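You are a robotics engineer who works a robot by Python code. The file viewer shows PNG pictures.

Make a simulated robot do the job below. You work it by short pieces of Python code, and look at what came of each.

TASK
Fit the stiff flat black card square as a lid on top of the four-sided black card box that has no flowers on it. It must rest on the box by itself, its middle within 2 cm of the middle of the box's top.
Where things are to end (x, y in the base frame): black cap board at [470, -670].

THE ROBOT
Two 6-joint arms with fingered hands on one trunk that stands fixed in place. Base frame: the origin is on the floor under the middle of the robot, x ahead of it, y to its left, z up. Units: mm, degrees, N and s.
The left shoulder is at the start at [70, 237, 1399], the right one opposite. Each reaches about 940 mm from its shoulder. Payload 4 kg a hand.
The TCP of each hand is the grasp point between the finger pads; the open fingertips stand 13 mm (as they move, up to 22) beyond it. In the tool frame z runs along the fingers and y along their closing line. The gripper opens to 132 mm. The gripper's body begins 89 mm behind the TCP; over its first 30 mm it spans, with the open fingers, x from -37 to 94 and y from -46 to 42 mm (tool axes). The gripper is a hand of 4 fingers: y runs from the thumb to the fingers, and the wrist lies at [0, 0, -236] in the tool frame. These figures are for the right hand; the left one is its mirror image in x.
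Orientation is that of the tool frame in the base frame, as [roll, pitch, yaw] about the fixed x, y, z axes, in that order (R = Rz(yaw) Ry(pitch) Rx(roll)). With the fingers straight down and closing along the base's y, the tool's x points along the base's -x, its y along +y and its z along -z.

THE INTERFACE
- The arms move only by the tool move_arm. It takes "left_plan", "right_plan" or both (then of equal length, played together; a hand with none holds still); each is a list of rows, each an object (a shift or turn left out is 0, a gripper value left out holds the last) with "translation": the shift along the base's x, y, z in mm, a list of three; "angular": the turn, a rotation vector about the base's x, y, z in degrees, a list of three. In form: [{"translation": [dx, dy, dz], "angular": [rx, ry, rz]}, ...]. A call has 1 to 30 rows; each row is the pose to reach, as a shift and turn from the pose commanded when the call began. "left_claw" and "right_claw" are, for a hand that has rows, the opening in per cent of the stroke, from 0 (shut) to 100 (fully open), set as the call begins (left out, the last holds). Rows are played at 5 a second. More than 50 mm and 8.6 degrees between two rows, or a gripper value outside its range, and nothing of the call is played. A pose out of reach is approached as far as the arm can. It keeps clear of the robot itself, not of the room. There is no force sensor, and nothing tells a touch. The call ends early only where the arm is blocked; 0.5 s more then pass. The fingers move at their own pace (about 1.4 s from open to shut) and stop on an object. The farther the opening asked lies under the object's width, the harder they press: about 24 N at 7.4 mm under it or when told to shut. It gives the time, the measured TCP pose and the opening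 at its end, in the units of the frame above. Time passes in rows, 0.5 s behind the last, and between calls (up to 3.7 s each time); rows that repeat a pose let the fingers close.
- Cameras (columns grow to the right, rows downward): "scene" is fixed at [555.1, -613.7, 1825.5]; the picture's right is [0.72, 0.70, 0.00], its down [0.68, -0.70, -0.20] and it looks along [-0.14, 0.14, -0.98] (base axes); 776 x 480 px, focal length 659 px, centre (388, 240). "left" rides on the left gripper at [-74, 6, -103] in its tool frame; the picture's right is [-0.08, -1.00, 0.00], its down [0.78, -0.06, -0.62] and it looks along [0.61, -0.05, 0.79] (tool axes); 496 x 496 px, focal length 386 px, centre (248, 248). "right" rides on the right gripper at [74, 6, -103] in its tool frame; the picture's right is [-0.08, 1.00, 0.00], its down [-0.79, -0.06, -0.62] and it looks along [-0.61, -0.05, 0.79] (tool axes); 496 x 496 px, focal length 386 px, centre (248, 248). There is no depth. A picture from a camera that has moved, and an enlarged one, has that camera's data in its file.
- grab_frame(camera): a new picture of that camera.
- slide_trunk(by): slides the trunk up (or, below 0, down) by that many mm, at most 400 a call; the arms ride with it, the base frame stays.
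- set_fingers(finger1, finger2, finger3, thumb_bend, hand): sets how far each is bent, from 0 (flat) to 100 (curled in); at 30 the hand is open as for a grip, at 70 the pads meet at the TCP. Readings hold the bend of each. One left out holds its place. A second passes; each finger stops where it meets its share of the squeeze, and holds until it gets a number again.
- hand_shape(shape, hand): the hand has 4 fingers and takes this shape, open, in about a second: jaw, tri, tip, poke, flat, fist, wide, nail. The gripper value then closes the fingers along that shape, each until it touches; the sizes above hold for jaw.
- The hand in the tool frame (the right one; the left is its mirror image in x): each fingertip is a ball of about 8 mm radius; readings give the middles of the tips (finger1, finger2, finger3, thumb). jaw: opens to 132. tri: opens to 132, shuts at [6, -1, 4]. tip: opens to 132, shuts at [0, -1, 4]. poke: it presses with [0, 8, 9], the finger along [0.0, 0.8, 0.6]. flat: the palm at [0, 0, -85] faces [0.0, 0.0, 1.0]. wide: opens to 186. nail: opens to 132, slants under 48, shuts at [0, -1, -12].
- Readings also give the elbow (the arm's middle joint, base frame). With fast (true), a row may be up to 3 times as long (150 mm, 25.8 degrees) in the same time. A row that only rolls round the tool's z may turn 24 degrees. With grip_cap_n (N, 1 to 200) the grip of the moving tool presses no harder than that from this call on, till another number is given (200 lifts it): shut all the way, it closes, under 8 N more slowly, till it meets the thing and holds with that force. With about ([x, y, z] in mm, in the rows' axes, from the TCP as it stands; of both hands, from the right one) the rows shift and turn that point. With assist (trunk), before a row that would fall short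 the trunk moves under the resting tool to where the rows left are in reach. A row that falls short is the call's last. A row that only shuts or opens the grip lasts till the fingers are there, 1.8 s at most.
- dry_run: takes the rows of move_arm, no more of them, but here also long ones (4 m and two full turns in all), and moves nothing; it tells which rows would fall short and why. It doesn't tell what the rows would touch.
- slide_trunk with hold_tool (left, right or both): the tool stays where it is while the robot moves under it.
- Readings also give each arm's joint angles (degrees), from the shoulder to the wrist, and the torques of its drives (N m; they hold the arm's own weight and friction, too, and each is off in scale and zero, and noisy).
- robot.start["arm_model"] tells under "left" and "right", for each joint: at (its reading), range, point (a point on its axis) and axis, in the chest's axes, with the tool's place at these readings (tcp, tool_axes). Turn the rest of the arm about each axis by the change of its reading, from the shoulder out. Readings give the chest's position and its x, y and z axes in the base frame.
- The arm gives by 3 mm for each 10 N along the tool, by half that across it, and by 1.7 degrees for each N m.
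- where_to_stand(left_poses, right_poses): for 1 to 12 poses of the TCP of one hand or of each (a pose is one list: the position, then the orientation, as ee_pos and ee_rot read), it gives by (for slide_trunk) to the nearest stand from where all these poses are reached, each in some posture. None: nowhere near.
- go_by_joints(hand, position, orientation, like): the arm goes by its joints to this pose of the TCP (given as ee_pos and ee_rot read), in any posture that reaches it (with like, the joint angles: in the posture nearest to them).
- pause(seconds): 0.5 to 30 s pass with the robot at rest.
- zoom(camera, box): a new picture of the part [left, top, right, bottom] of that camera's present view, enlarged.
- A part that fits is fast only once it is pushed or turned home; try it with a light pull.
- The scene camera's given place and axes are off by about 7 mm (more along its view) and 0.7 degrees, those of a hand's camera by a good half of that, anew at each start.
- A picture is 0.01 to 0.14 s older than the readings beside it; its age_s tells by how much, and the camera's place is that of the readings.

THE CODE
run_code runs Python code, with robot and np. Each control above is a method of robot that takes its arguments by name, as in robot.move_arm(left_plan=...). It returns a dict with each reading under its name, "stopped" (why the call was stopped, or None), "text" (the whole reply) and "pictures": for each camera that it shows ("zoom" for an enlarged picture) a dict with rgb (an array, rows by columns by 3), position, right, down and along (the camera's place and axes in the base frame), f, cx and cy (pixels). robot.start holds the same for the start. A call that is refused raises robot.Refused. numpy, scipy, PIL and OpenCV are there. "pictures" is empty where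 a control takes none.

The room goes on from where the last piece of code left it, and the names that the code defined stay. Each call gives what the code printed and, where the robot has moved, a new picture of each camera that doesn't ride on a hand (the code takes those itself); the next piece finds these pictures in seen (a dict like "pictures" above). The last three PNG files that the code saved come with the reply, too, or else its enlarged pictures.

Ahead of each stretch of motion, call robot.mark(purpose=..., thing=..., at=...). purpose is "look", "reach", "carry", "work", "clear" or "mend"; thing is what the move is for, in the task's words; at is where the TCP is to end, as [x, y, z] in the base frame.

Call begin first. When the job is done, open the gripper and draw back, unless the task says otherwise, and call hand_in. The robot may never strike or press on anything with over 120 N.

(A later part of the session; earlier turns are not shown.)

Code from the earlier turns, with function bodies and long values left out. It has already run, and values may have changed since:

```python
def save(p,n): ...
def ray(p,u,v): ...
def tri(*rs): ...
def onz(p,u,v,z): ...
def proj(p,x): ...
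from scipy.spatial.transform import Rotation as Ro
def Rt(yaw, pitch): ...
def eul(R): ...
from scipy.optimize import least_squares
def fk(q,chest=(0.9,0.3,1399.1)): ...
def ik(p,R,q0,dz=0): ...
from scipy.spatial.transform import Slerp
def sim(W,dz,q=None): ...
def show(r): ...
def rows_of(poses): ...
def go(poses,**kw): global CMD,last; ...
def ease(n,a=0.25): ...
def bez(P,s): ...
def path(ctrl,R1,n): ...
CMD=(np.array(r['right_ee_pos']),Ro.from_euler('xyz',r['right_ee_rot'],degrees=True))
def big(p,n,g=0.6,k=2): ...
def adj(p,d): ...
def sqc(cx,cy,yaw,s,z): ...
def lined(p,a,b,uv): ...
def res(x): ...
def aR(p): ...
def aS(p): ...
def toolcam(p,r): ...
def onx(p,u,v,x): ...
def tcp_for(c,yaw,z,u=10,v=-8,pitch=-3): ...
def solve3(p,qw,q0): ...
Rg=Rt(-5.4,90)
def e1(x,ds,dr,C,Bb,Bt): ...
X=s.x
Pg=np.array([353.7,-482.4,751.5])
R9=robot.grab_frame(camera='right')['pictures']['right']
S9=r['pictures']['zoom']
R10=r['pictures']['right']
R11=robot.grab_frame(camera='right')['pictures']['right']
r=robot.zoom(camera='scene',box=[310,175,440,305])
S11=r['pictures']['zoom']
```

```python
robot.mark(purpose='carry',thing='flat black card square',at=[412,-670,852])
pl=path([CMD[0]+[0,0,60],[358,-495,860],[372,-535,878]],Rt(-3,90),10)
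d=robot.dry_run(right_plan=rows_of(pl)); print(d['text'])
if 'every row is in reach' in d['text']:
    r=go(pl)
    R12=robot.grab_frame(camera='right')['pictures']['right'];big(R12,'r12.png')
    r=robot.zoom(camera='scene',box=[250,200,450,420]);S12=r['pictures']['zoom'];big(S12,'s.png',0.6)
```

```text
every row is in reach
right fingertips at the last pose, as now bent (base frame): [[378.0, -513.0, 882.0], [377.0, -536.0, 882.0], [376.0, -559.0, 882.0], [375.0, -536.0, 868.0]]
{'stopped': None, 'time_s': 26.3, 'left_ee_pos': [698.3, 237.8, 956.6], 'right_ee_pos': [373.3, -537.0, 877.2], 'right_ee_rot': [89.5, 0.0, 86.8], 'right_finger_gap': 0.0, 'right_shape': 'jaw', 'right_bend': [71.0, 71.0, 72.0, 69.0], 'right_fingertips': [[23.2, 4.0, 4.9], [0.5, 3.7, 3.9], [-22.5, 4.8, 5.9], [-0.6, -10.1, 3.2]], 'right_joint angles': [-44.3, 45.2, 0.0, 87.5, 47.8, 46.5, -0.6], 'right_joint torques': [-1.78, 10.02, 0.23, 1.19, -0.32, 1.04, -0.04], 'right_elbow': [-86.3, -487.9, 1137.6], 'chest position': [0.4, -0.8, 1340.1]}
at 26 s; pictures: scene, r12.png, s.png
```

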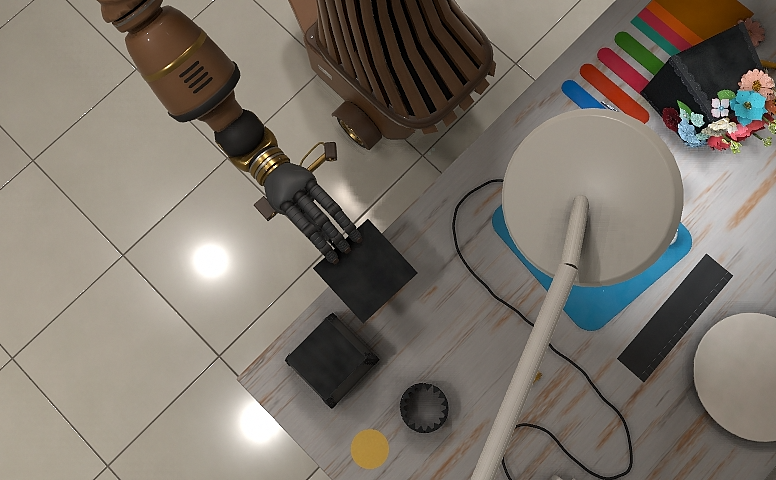

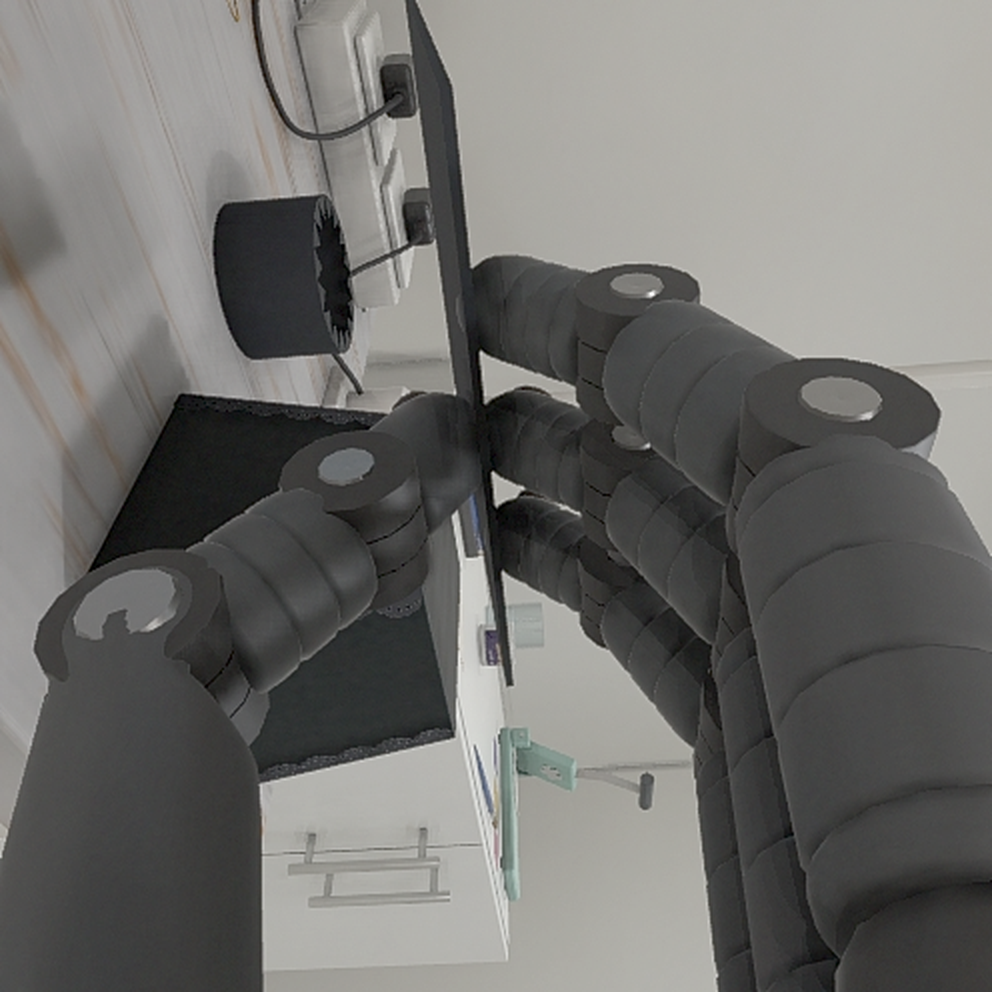

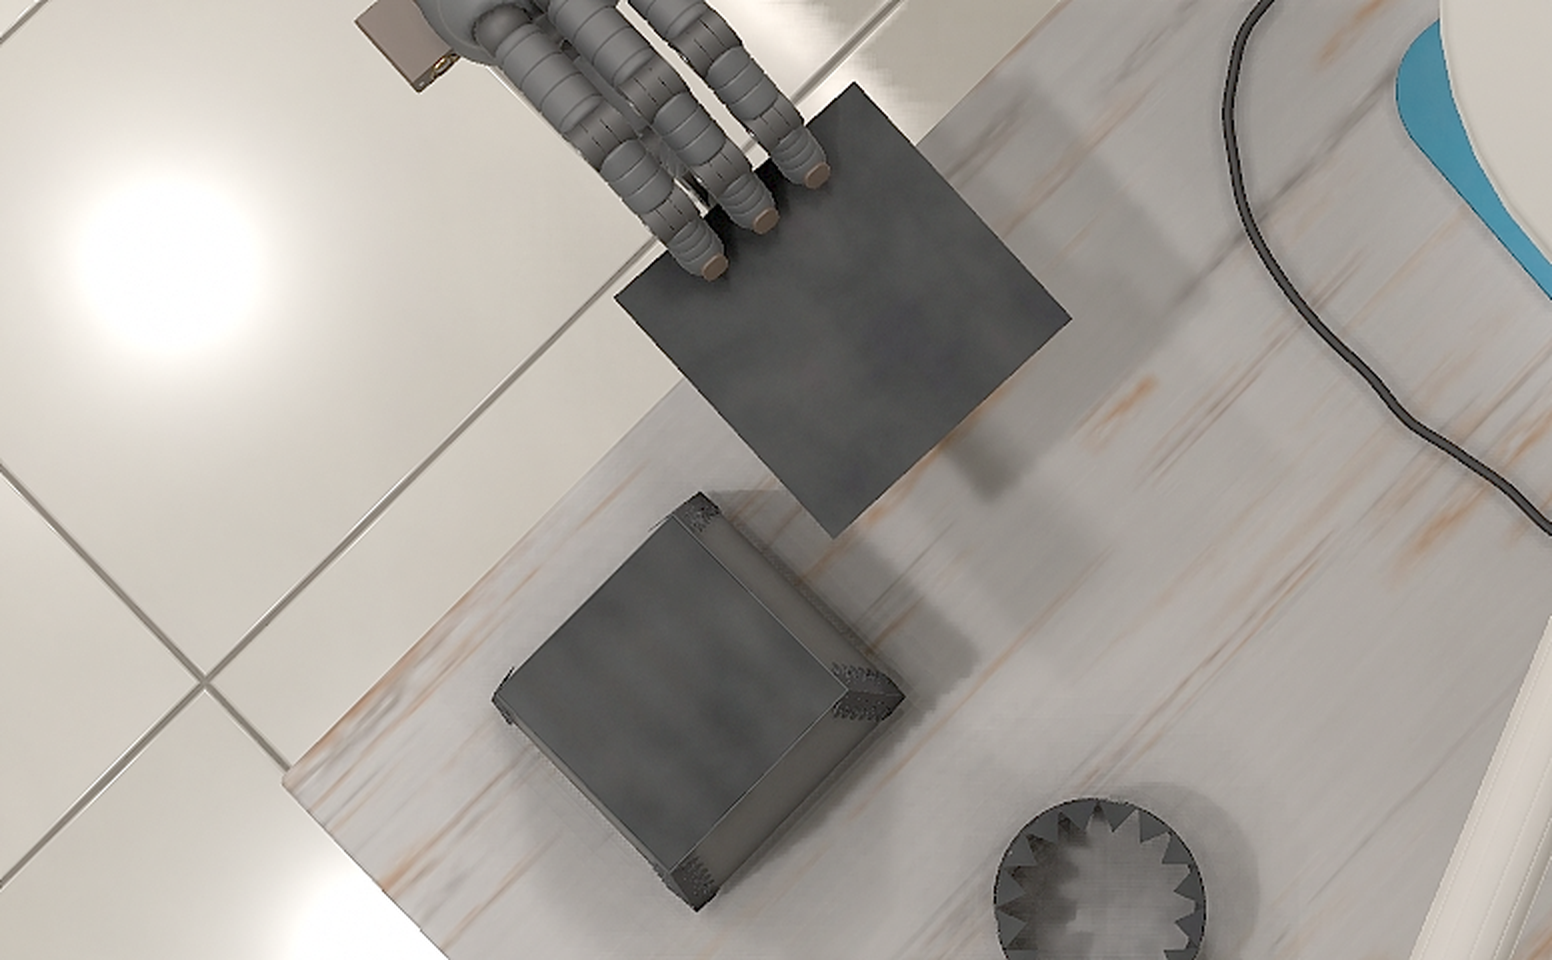

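```python
r=robot.grab_frame(camera='right');R13=r['pictures']['right']
print(R13['position']-R12['position'])
r=robot.zoom(camera='right',box=[130,0,330,200]);ZD=r['pictures']['zoom'];big(ZD,'zd.png',0.5)
r=robot.zoom(camera='right',box=[150,180,330,360]);ZE=r['pictures']['zoom'];big(ZE,'ze.png',0.5)
big(R13,'r13.png')
```

```text
[0. 0. 0.]
at 26 s; pictures: zd.png, ze.png, r13.png
```

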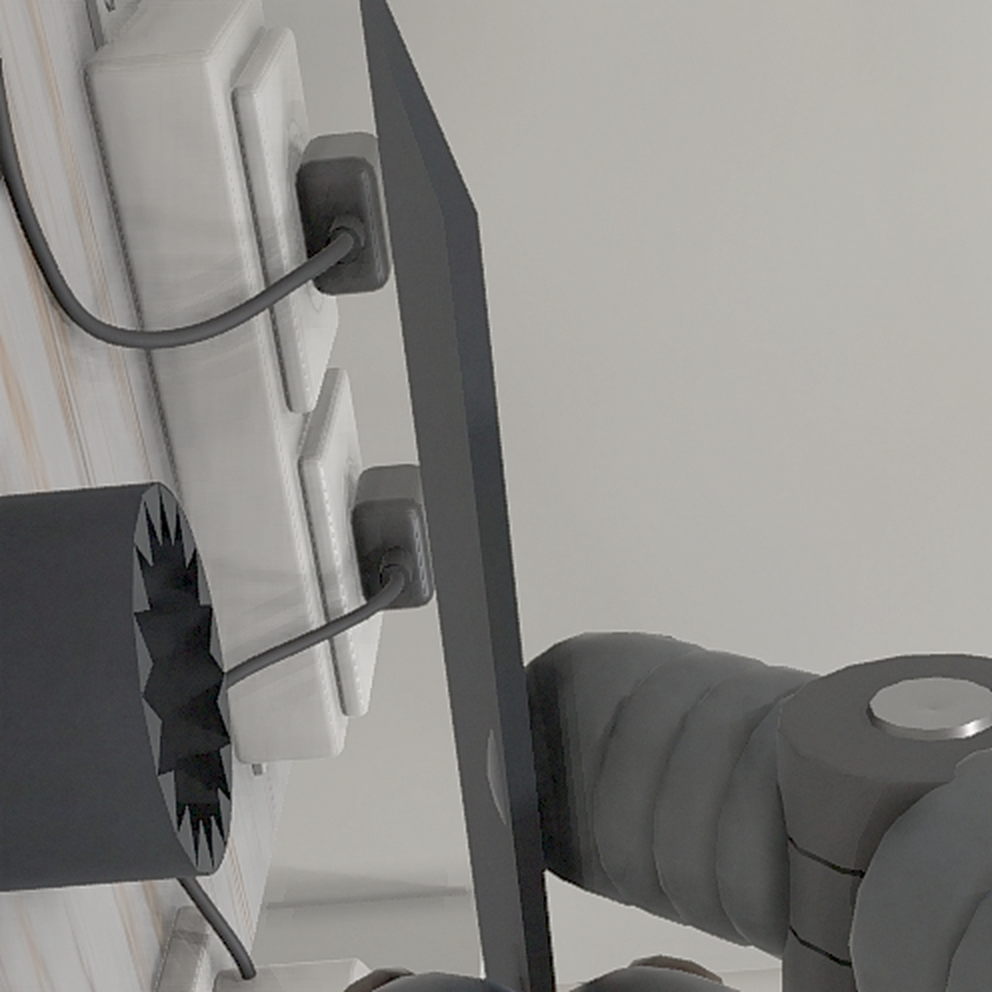

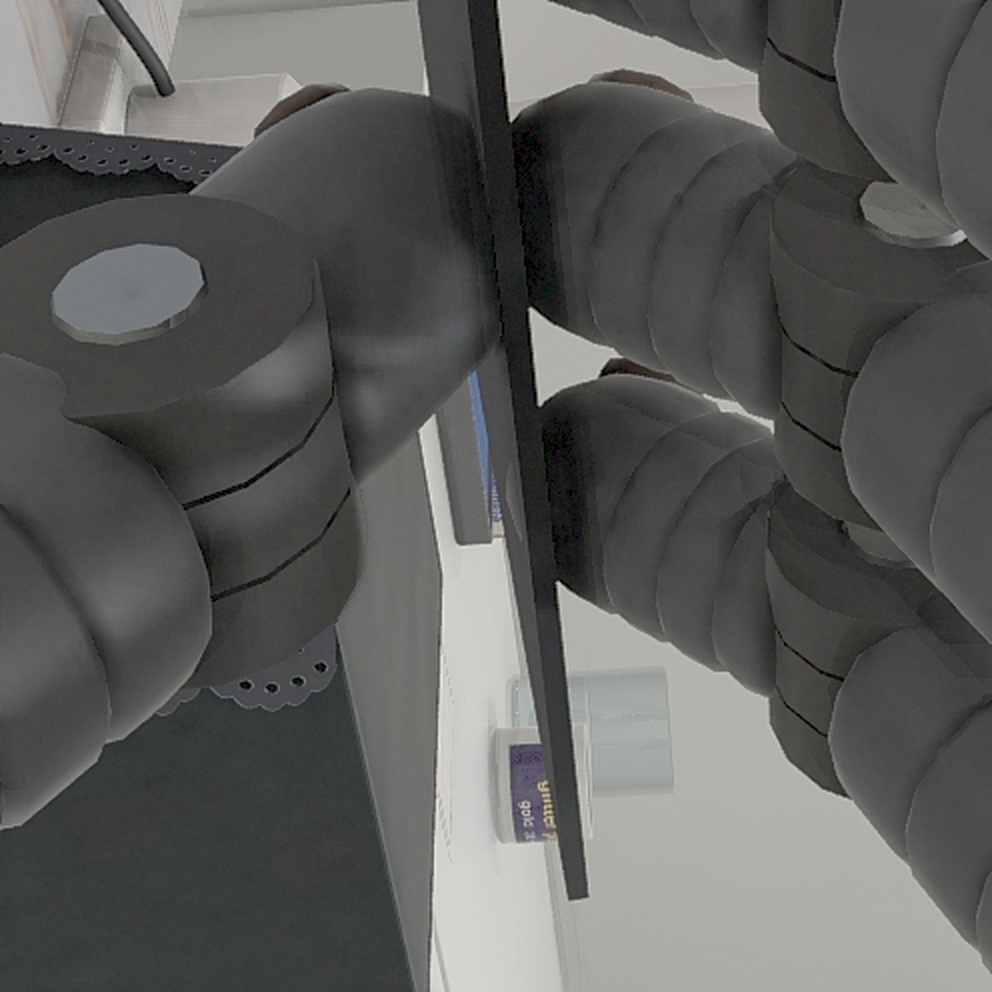

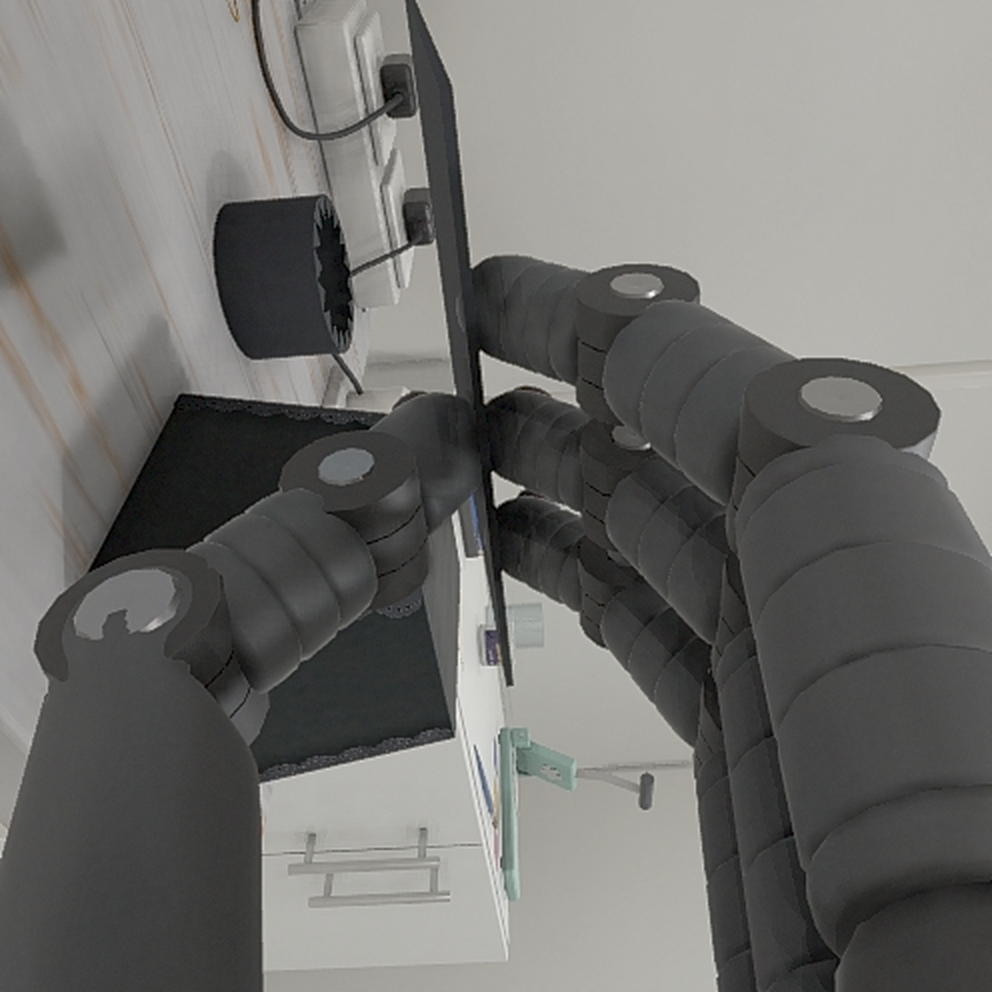

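```python
def cardpts(y,th=0):
    R=Ro.from_euler('xyz',y[3:],degrees=True);h=54.6
    return y[:3]+R.apply([[-h,-h,-th],[-h,h,-th],[h,h,-th],[h,-h,-th]])
def rc(y):
    T_=cardpts(y);U=cardpts(y,1.5);o=[]
    for c,uv in zip(T_,[(614,297),(854,81),(1072,319),(834,539)]): o+=list((proj(aS(S12),c)-np.array(uv)/2)/2)
    p=aR(ZD);o+=list((proj(p,T_[1])-np.array([478,212])/2)/2)
    o+=[lined(p,U[2],U[3],np.array(uv)/2)/1.5 for uv in [(360,0),(485,975)]]
    o+=[lined(p,T_[1],T_[2],np.array([386,0])/2)/1.5]
    o+=list((proj(aR(ZE),T_[0])-np.array([588,897])/2)/2)
    return np.array(o)
s=least_squares(rc,[423,-539,870,0,7,-3.]);Y=s.x;print(Y,s.fun);print(cardpts(Y))
Rh=Ro.from_euler('xyz',last['right_ee_rot'],degrees=True);Ph=np.array(last['right_ee_pos'])
print('in tool',Rh.inv().apply(cardpts(Y)-Ph))
Rc=Ro.from_euler('xyz',Y[3:],degrees=True)
for droop in (0,3,Y[4]):
    Rn=Ro.from_euler('xyz',[0,droop,0.1],degrees=True)*Rc.inv()*Rh
    off=Rn.apply(Rh.inv().apply(Y[:3]-Ph))
    print(droop,'card centre from TCP',off,'thumb',Rn.apply([0,-10.1,4]),'near edge',Rn.apply(Rh.inv().apply(cardpts(Y,1.5)[:2].mean(0)-Ph)),Rn.as_euler('xyz',degrees=True),'wrist',Rn.apply([0,0,-236]))
```

```text
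[ 420.9 -538.9  868.6    0.1    7.    -2.7] [-0.1 -0.1  0.  -0.  -0.2 -0.2 -0.3 -0.2  0.   0.   0.1 -0.   0.1 -0.
 -0.2]
[[ 364.1 -590.8  875.1]
 [ 369.4 -481.8  875.3]
 [ 477.6 -486.9  862. ]
 [ 472.4 -596.   861.8]]
in tool [[-54.3  -2.1  -6.2]
 [ 54.9  -1.9  -7. ]
 [ 55.8 -16.  101.2]
 [-53.4 -16.3 102.1]]
0 card centre from TCP [48.3  0.5 -2.8] thumb [ 5.3 -0.  -9.5] near edge [-6.3  0.4 -4.3] [82.5  0.1 89.6] wrist [-234.     1.4  -30.6]
3 card centre from TCP [48.1  0.5 -5.3] thumb [ 4.8 -0.  -9.8] near edge [-6.5  0.4 -4. ] [85.5  0.1 89.6] wrist [-235.3    1.4  -18.4]
6.960939906829697 card centre from TCP [47.6  0.5 -8.6] thumb [  4.1  -0.  -10.1] near edge [-6.8  0.4 -3.5] [89.5  0.1 89.7] wrist [-236.     1.4   -2.1]
at 26 s; pictures: none, as the robot has not moved
```

```python
Rp=Rt(-0.2,96.2);Pp=np.array([406.8,-668.6,853.8])
sl=Slerp([0,1],Ro.concatenate([CMD[1],Rp]))
ctrl=[CMD[0],[385,-590,885],[404,-668,890],[406,-668.6,880],[406.8,-668.6,868],Pp]
pl=[(bez(ctrl,s),sl(min(1,s*1.8))) for s in ease(15,0.2)]
for p_,R_ in pl: print(p_,end=' ')
d=robot.dry_run(right_plan=rows_of(pl)); print(d['text'])
if 'every row is in reach' in d['text']:
    r=go(pl)
    R14=robot.grab_frame(camera='right')['pictures']['right'];big(R14,'r14.png')
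    r=robot.zoom(camera='right',box=[130,120,370,360]);ZF=r['pictures']['zoom'];big(ZF,'zf.png',0.5)
    r=robot.zoom(camera='scene',box=[255,290,395,420]);S14=r['pictures']['zoom'];big(S14,'s.png',0.6)
```

```text
[ 372.9 -538.9  878.5] [ 375.8 -550.9  879.9] [ 380.7 -571.3  881.8] [ 386.4 -594.8  883.5] [ 391.7 -615.8  884.1] [ 396.1 -633.2  883.7] [ 399.7 -646.7  882.3] [ 402.4 -656.4  879.8] [ 404.3 -662.6  876.4] [ 405.6 -666.2  872.3] [ 406.3 -667.9  867.5] [ 406.7 -668.5  862.3] [ 406.8 -668.6  857.7] [ 406.8 -668.6  854.8] [ 406.8 -668.6  853.8] every row is in reach
right fingertips at the last pose, as now bent (base frame): [[411.0, -647.0, 858.0], [411.0, -670.0, 858.0], [411.0, -693.0, 858.0], [411.0, -670.0, 844.0]]
{'stopped': None, 'time_s': 29.8, 'left_ee_pos': [699.8, 236.5, 956.7], 'right_ee_pos': [406.5, -669.9, 853.6], 'right_ee_rot': [83.7, 0.0, 89.6], 'right_finger_gap': 0.0, 'right_shape': 'jaw', 'right_bend': [71.0, 71.0, 72.0, 69.0], 'right_fingertips': [[23.2, 4.0, 4.9], [0.5, 3.7, 3.9], [-22.5, 4.8, 5.9], [-0.6, -10.1, 3.2]], 'right_joint angles': [-15.6, 42.8, 0.0, 41.6, 16.6, 65.4, 33.6], 'right_joint torques': [1.47, 17.25, 0.24, 0.31, 0.22, 0.66, -0.03], 'right_elbow': [30.4, -481.5, 1074.6], 'chest position': [-0.1, -1.0, 1340.1]}
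at 30 s; pictures: scene, r14.png, zf.png, s.png
```

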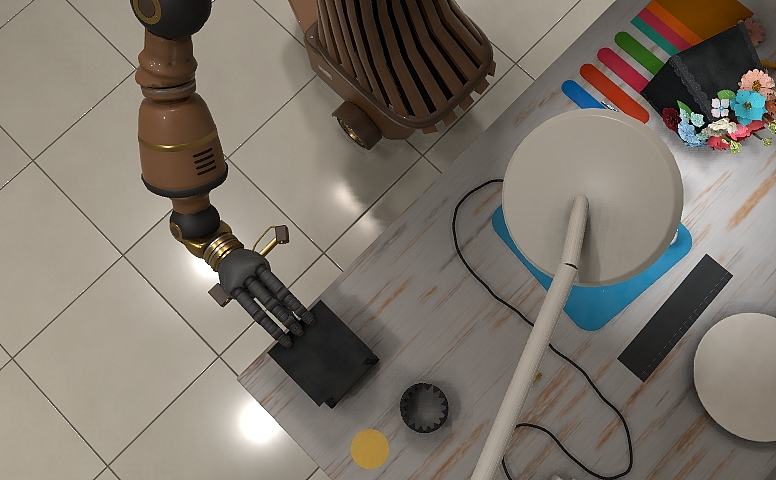

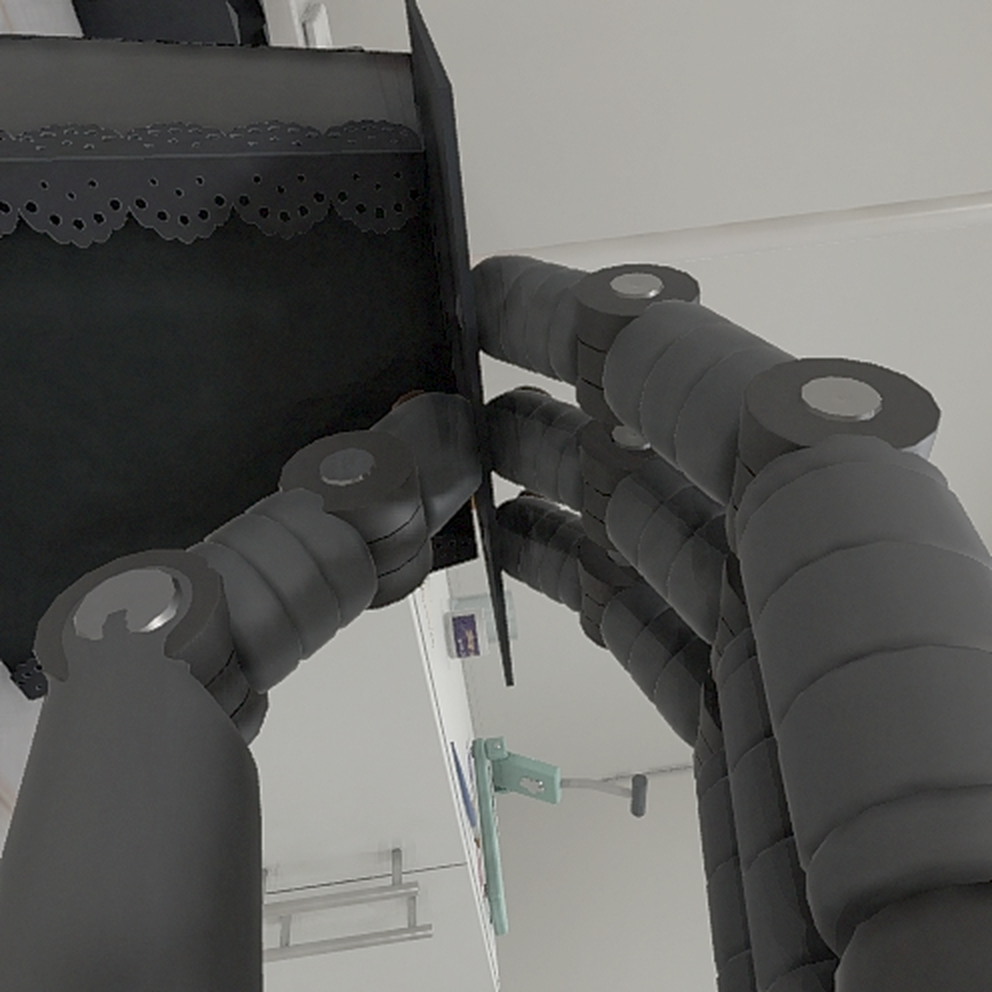

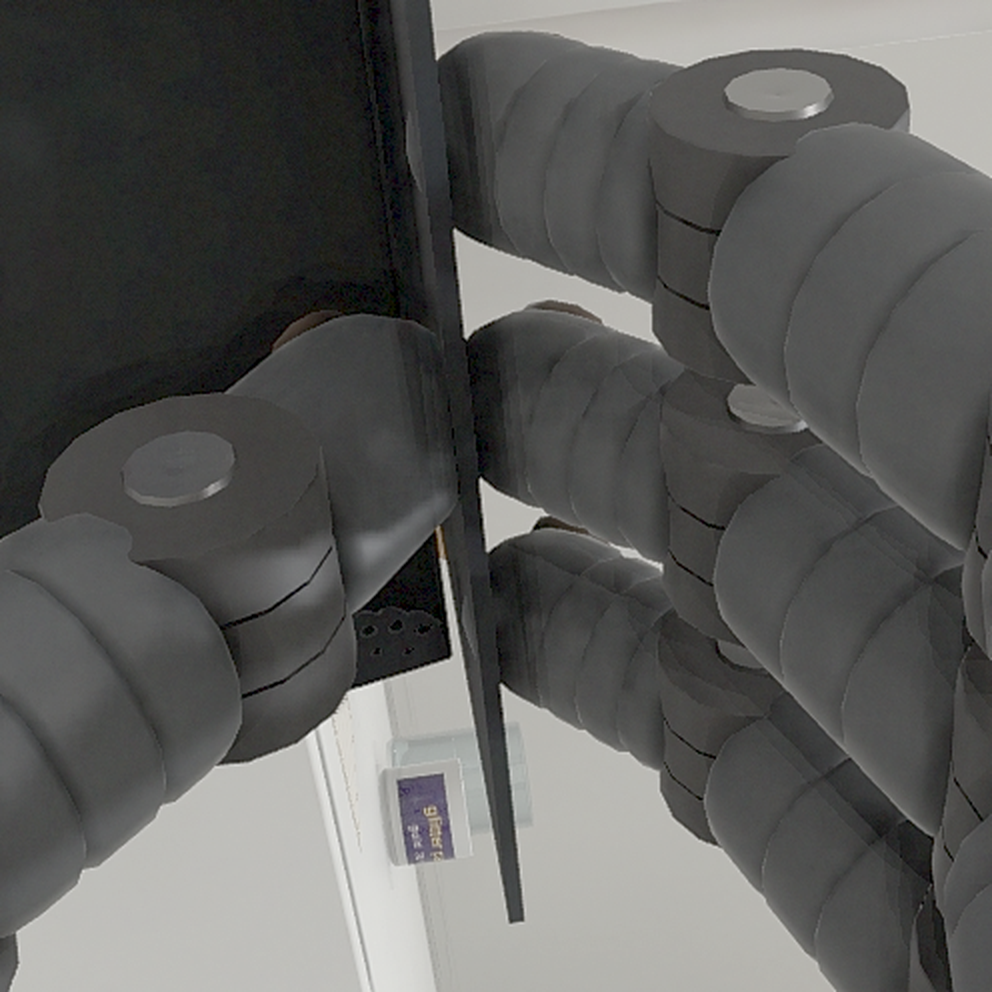

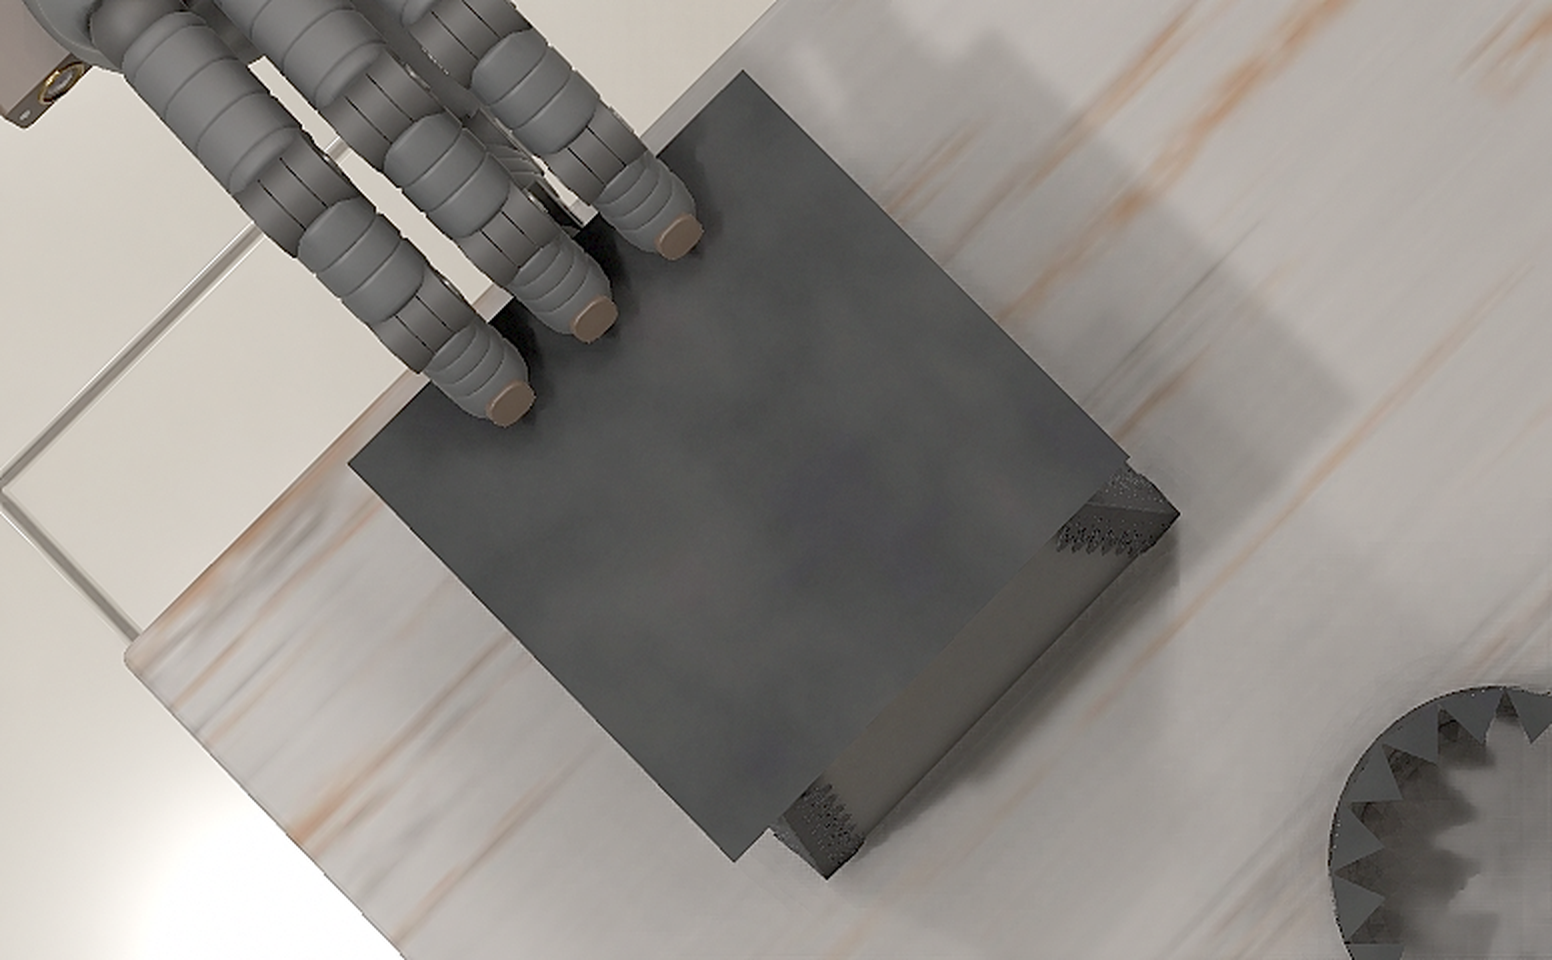

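```python
print(np.array([onz(aS(S14),u/2,v/2,850.5) for u,v in [(348,463),(744,69),(1130,458),(735,862)]]))
robot.mark(purpose='clear',thing='flat black card square',at=[380,-670,837])
r=go([(Pp+[0,0,-1.5],Rp),(Pp+[-0.5,0,-2.8],Rp)],right_claw=11)
R15=robot.grab_frame(camera='right')['pictures']['right'];big(R15,'r15.png',0.5)
```

```text
[[ 401.4 -724.4  850.5]
 [ 401.4 -614.7  850.5]
 [ 511.2 -615.   850.5]
 [ 511.1 -724.1  850.5]]
{'stopped': None, 'time_s': 31.3, 'left_ee_pos': [698.8, 236.4, 955.3], 'right_ee_pos': [405.2, -670.2, 850.8], 'right_ee_rot': [83.8, 0.0, 89.5], 'right_finger_gap': 12.9, 'right_shape': 'jaw', 'right_bend': [66.0, 66.0, 65.0, 66.0], 'right_fingertips': [[23.3, 14.7, 4.9], [0.3, 15.0, 6.4], [-22.6, 14.8, 5.8], [0.4, -17.1, 3.6]], 'right_joint angles': [-14.9, 42.4, 0.0, 40.6, 15.9, 65.9, 33.8], 'right_joint torques': [1.87, 16.91, 0.19, -0.27, 0.19, 0.74, -0.02], 'right_elbow': [30.5, -479.9, 1075.0], 'chest position': [0.9, -0.2, 1338.4]}
at 31 s; pictures: scene, r15.png
```

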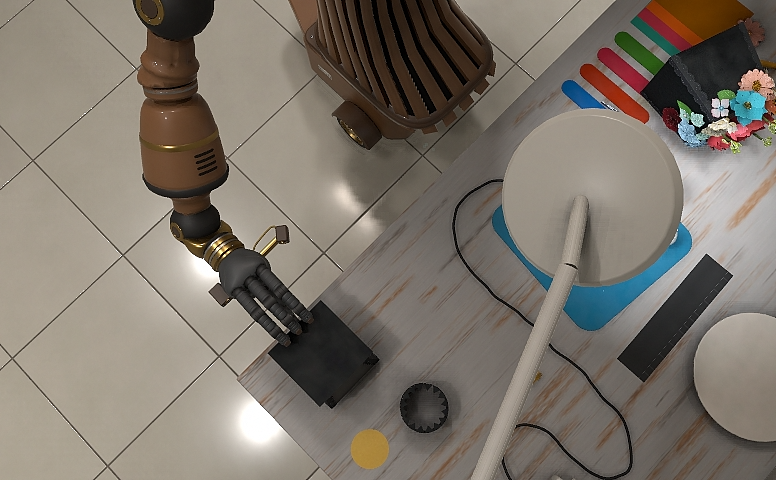

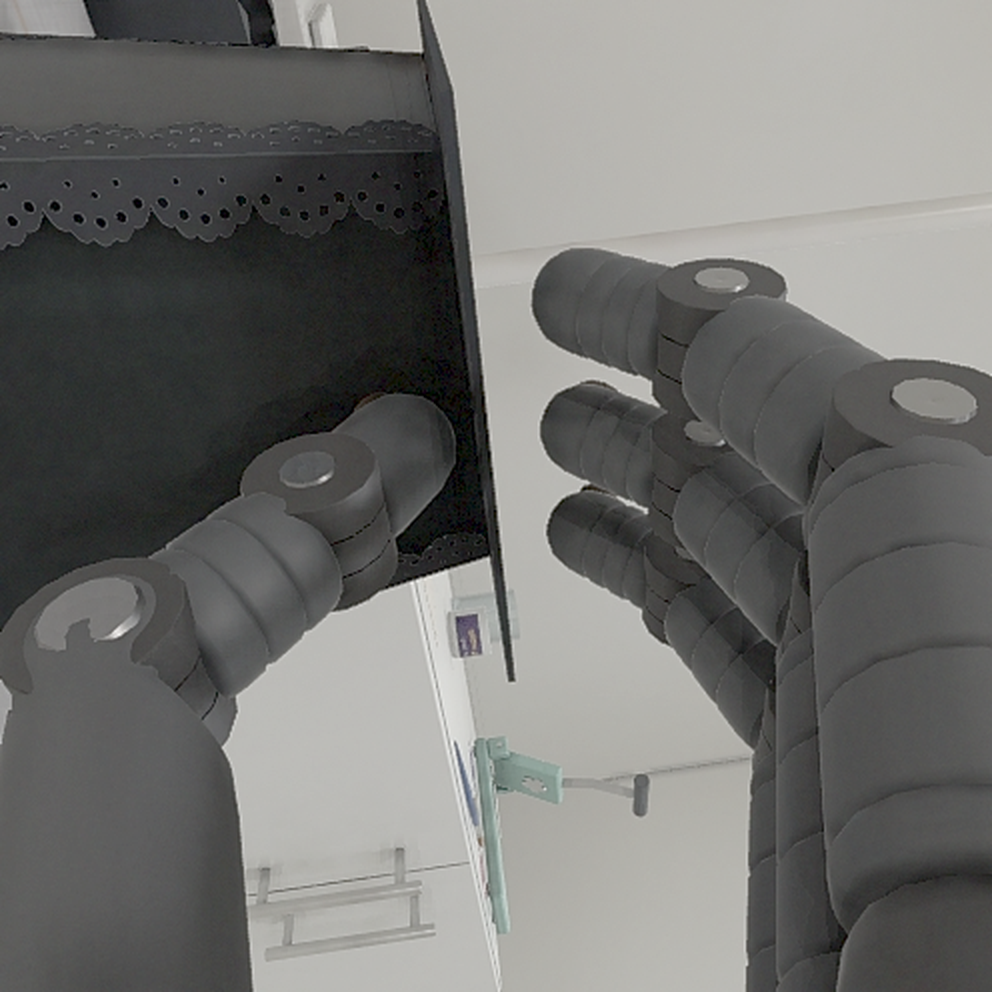

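```python
Rl=Rt(0,90);sl=Slerp([0,1],Ro.concatenate([CMD[1],Rl]))
r=go([(np.array([x,-668.6,z]),sl(s)) for x,z,s in [(401,850.6,0),(392,849.5,0.1),(383,847,0.4),(379,841,0.8),(379,835.2,1)]])
R16=robot.grab_frame(camera='right')['pictures']['right'];big(R16,'r16.png',0.5)
r=robot.zoom(camera='scene',box=[255,290,395,420]);S16=r['pictures']['zoom'];big(S16,'s.png',0.6)
```

```text
{'stopped': None, 'time_s': 32.8, 'left_ee_pos': [699.3, 237.1, 955.7], 'right_ee_pos': [378.5, -668.5, 834.9], 'right_ee_rot': [89.8, 0.1, 89.7], 'right_finger_gap': 12.8, 'right_shape': 'jaw', 'right_bend': [66.0, 66.0, 65.0, 66.0], 'right_fingertips': [[23.3, 14.7, 4.9], [0.3, 15.0, 6.4], [-22.6, 14.8, 5.8], [-0.2, -16.7, 4.1]], 'right_joint angles': [-21.9, 44.3, 0.0, 46.1, 17.7, 61.2, 33.3], 'right_joint torques': [0.43, 15.78, 0.25, -0.78, 0.09, 0.81, 0.02], 'right_elbow': [2.9, -489.2, 1088.6], 'chest position': [0.9, -1.0, 1338.8]}
at 33 s; pictures: scene, r16.png, s.png
```

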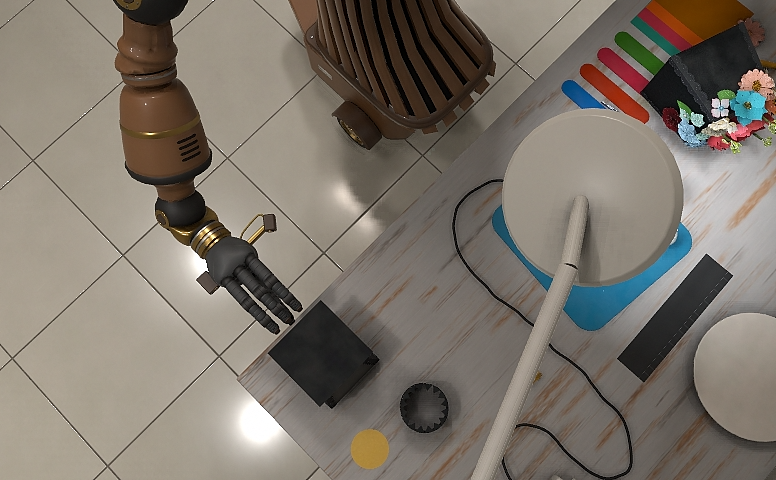

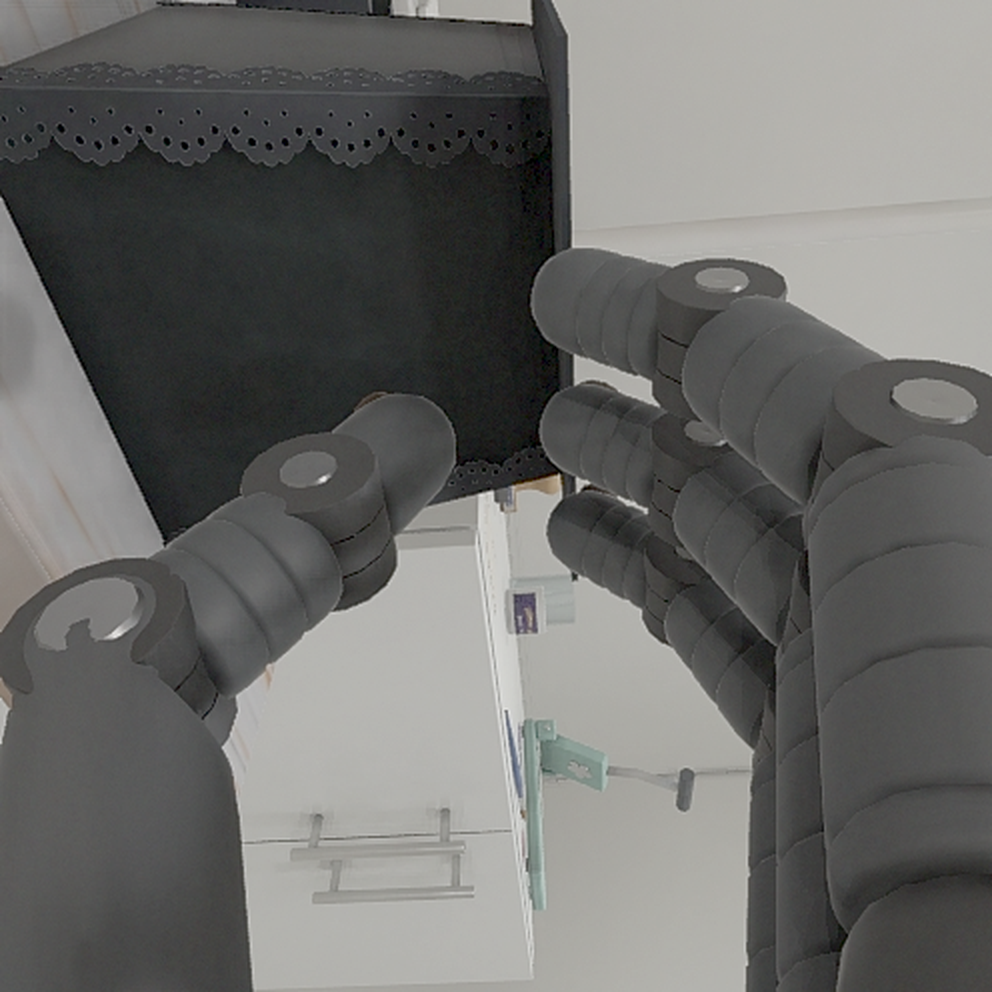

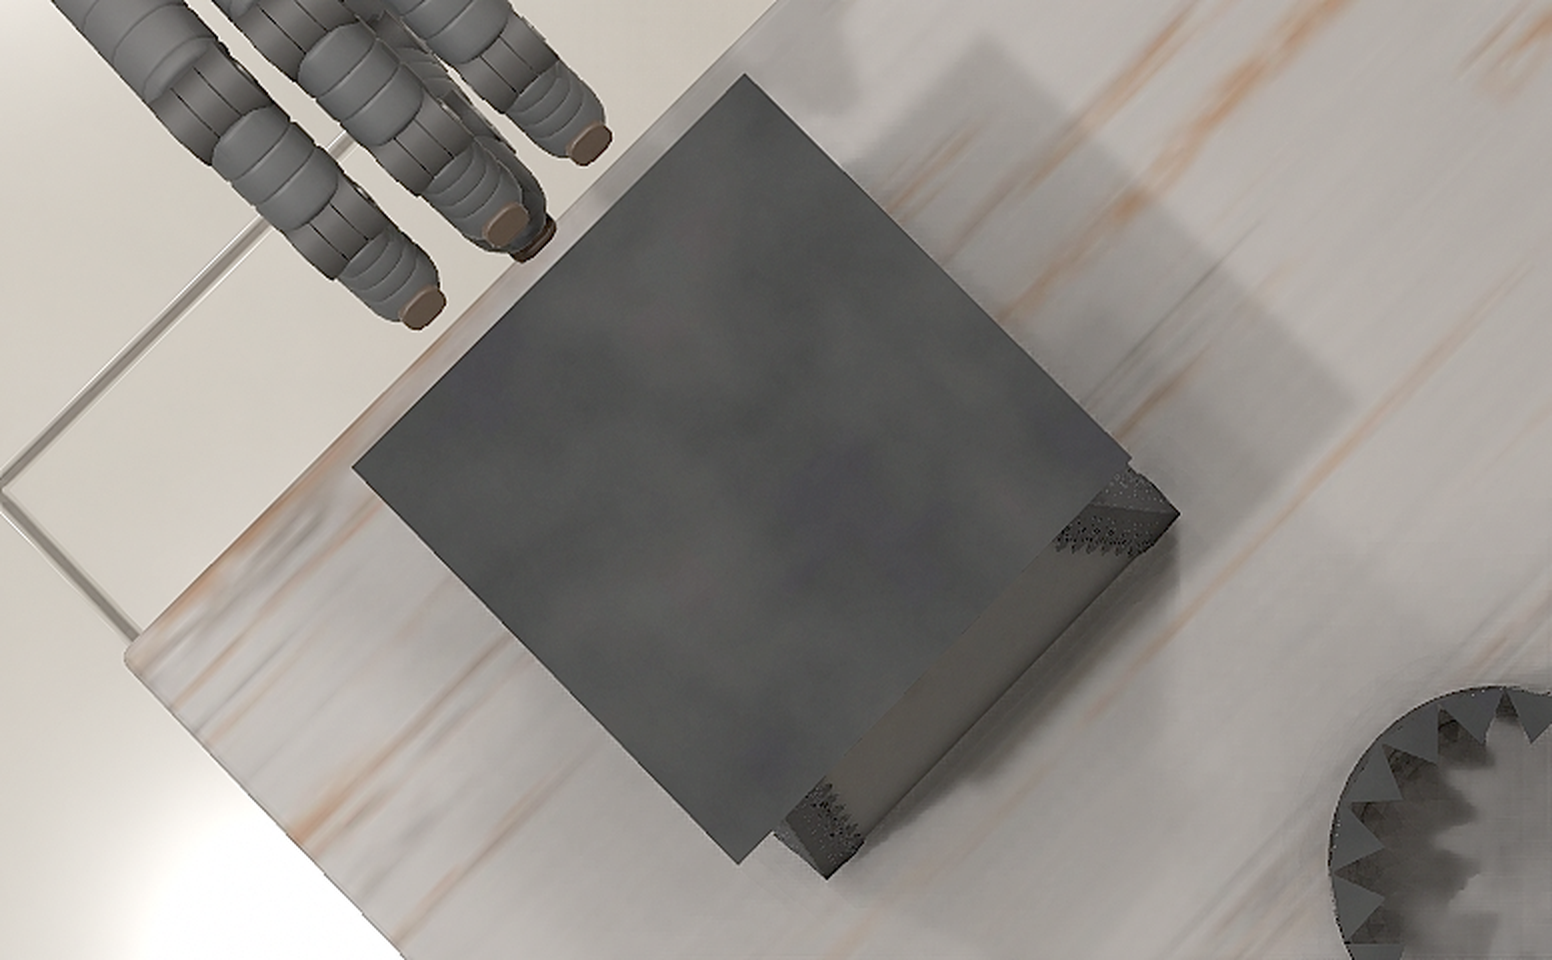

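```python
c=np.array([onz(aS(S16),u/2,v/2,850) for u,v in [(352,467),(744,73),(1131,459),(738,865)]]);print(c.mean(0),X[17:19])
robot.mark(purpose='work',thing='flat black card square',at=[399,-669,835])
r=go([(np.array([x,-668.6,835.0]),Rl) for x in (383,387,390.5,394,397,399,399.8)])
R17=robot.grab_frame(camera='right')['pictures']['right'];big(R17,'r17.png',0.5)
r=robot.zoom(camera='scene',box=[255,290,395,420]);S17=r['pictures']['zoom'];big(S17,'s.png',0.6)
```

```text
[ 456.9 -669.7  850. ] [ 468.9 -669.7]
{'stopped': None, 'time_s': 34.6, 'left_ee_pos': [699.6, 237.2, 955.2], 'right_ee_pos': [399.9, -669.4, 835.6], 'right_ee_rot': [89.8, 0.1, 89.7], 'right_finger_gap': 13.0, 'right_shape': 'jaw', 'right_bend': [65.0, 65.0, 65.0, 66.0], 'right_fingertips': [[23.3, 14.7, 4.9], [0.3, 15.0, 6.4], [-22.6, 14.8, 5.8], [-0.2, -16.7, 4.1]], 'right_joint angles': [-18.4, 43.8, 0.0, 44.5, 15.1, 59.9, 34.5], 'right_joint torques': [0.83, 16.24, 0.21, -0.09, 0.1, 0.57, -0.01], 'right_elbow': [16.1, -485.2, 1085.5], 'chest position': [1.0, -0.9, 1338.8]}
at 35 s; pictures: scene, r17.png, s.png
```

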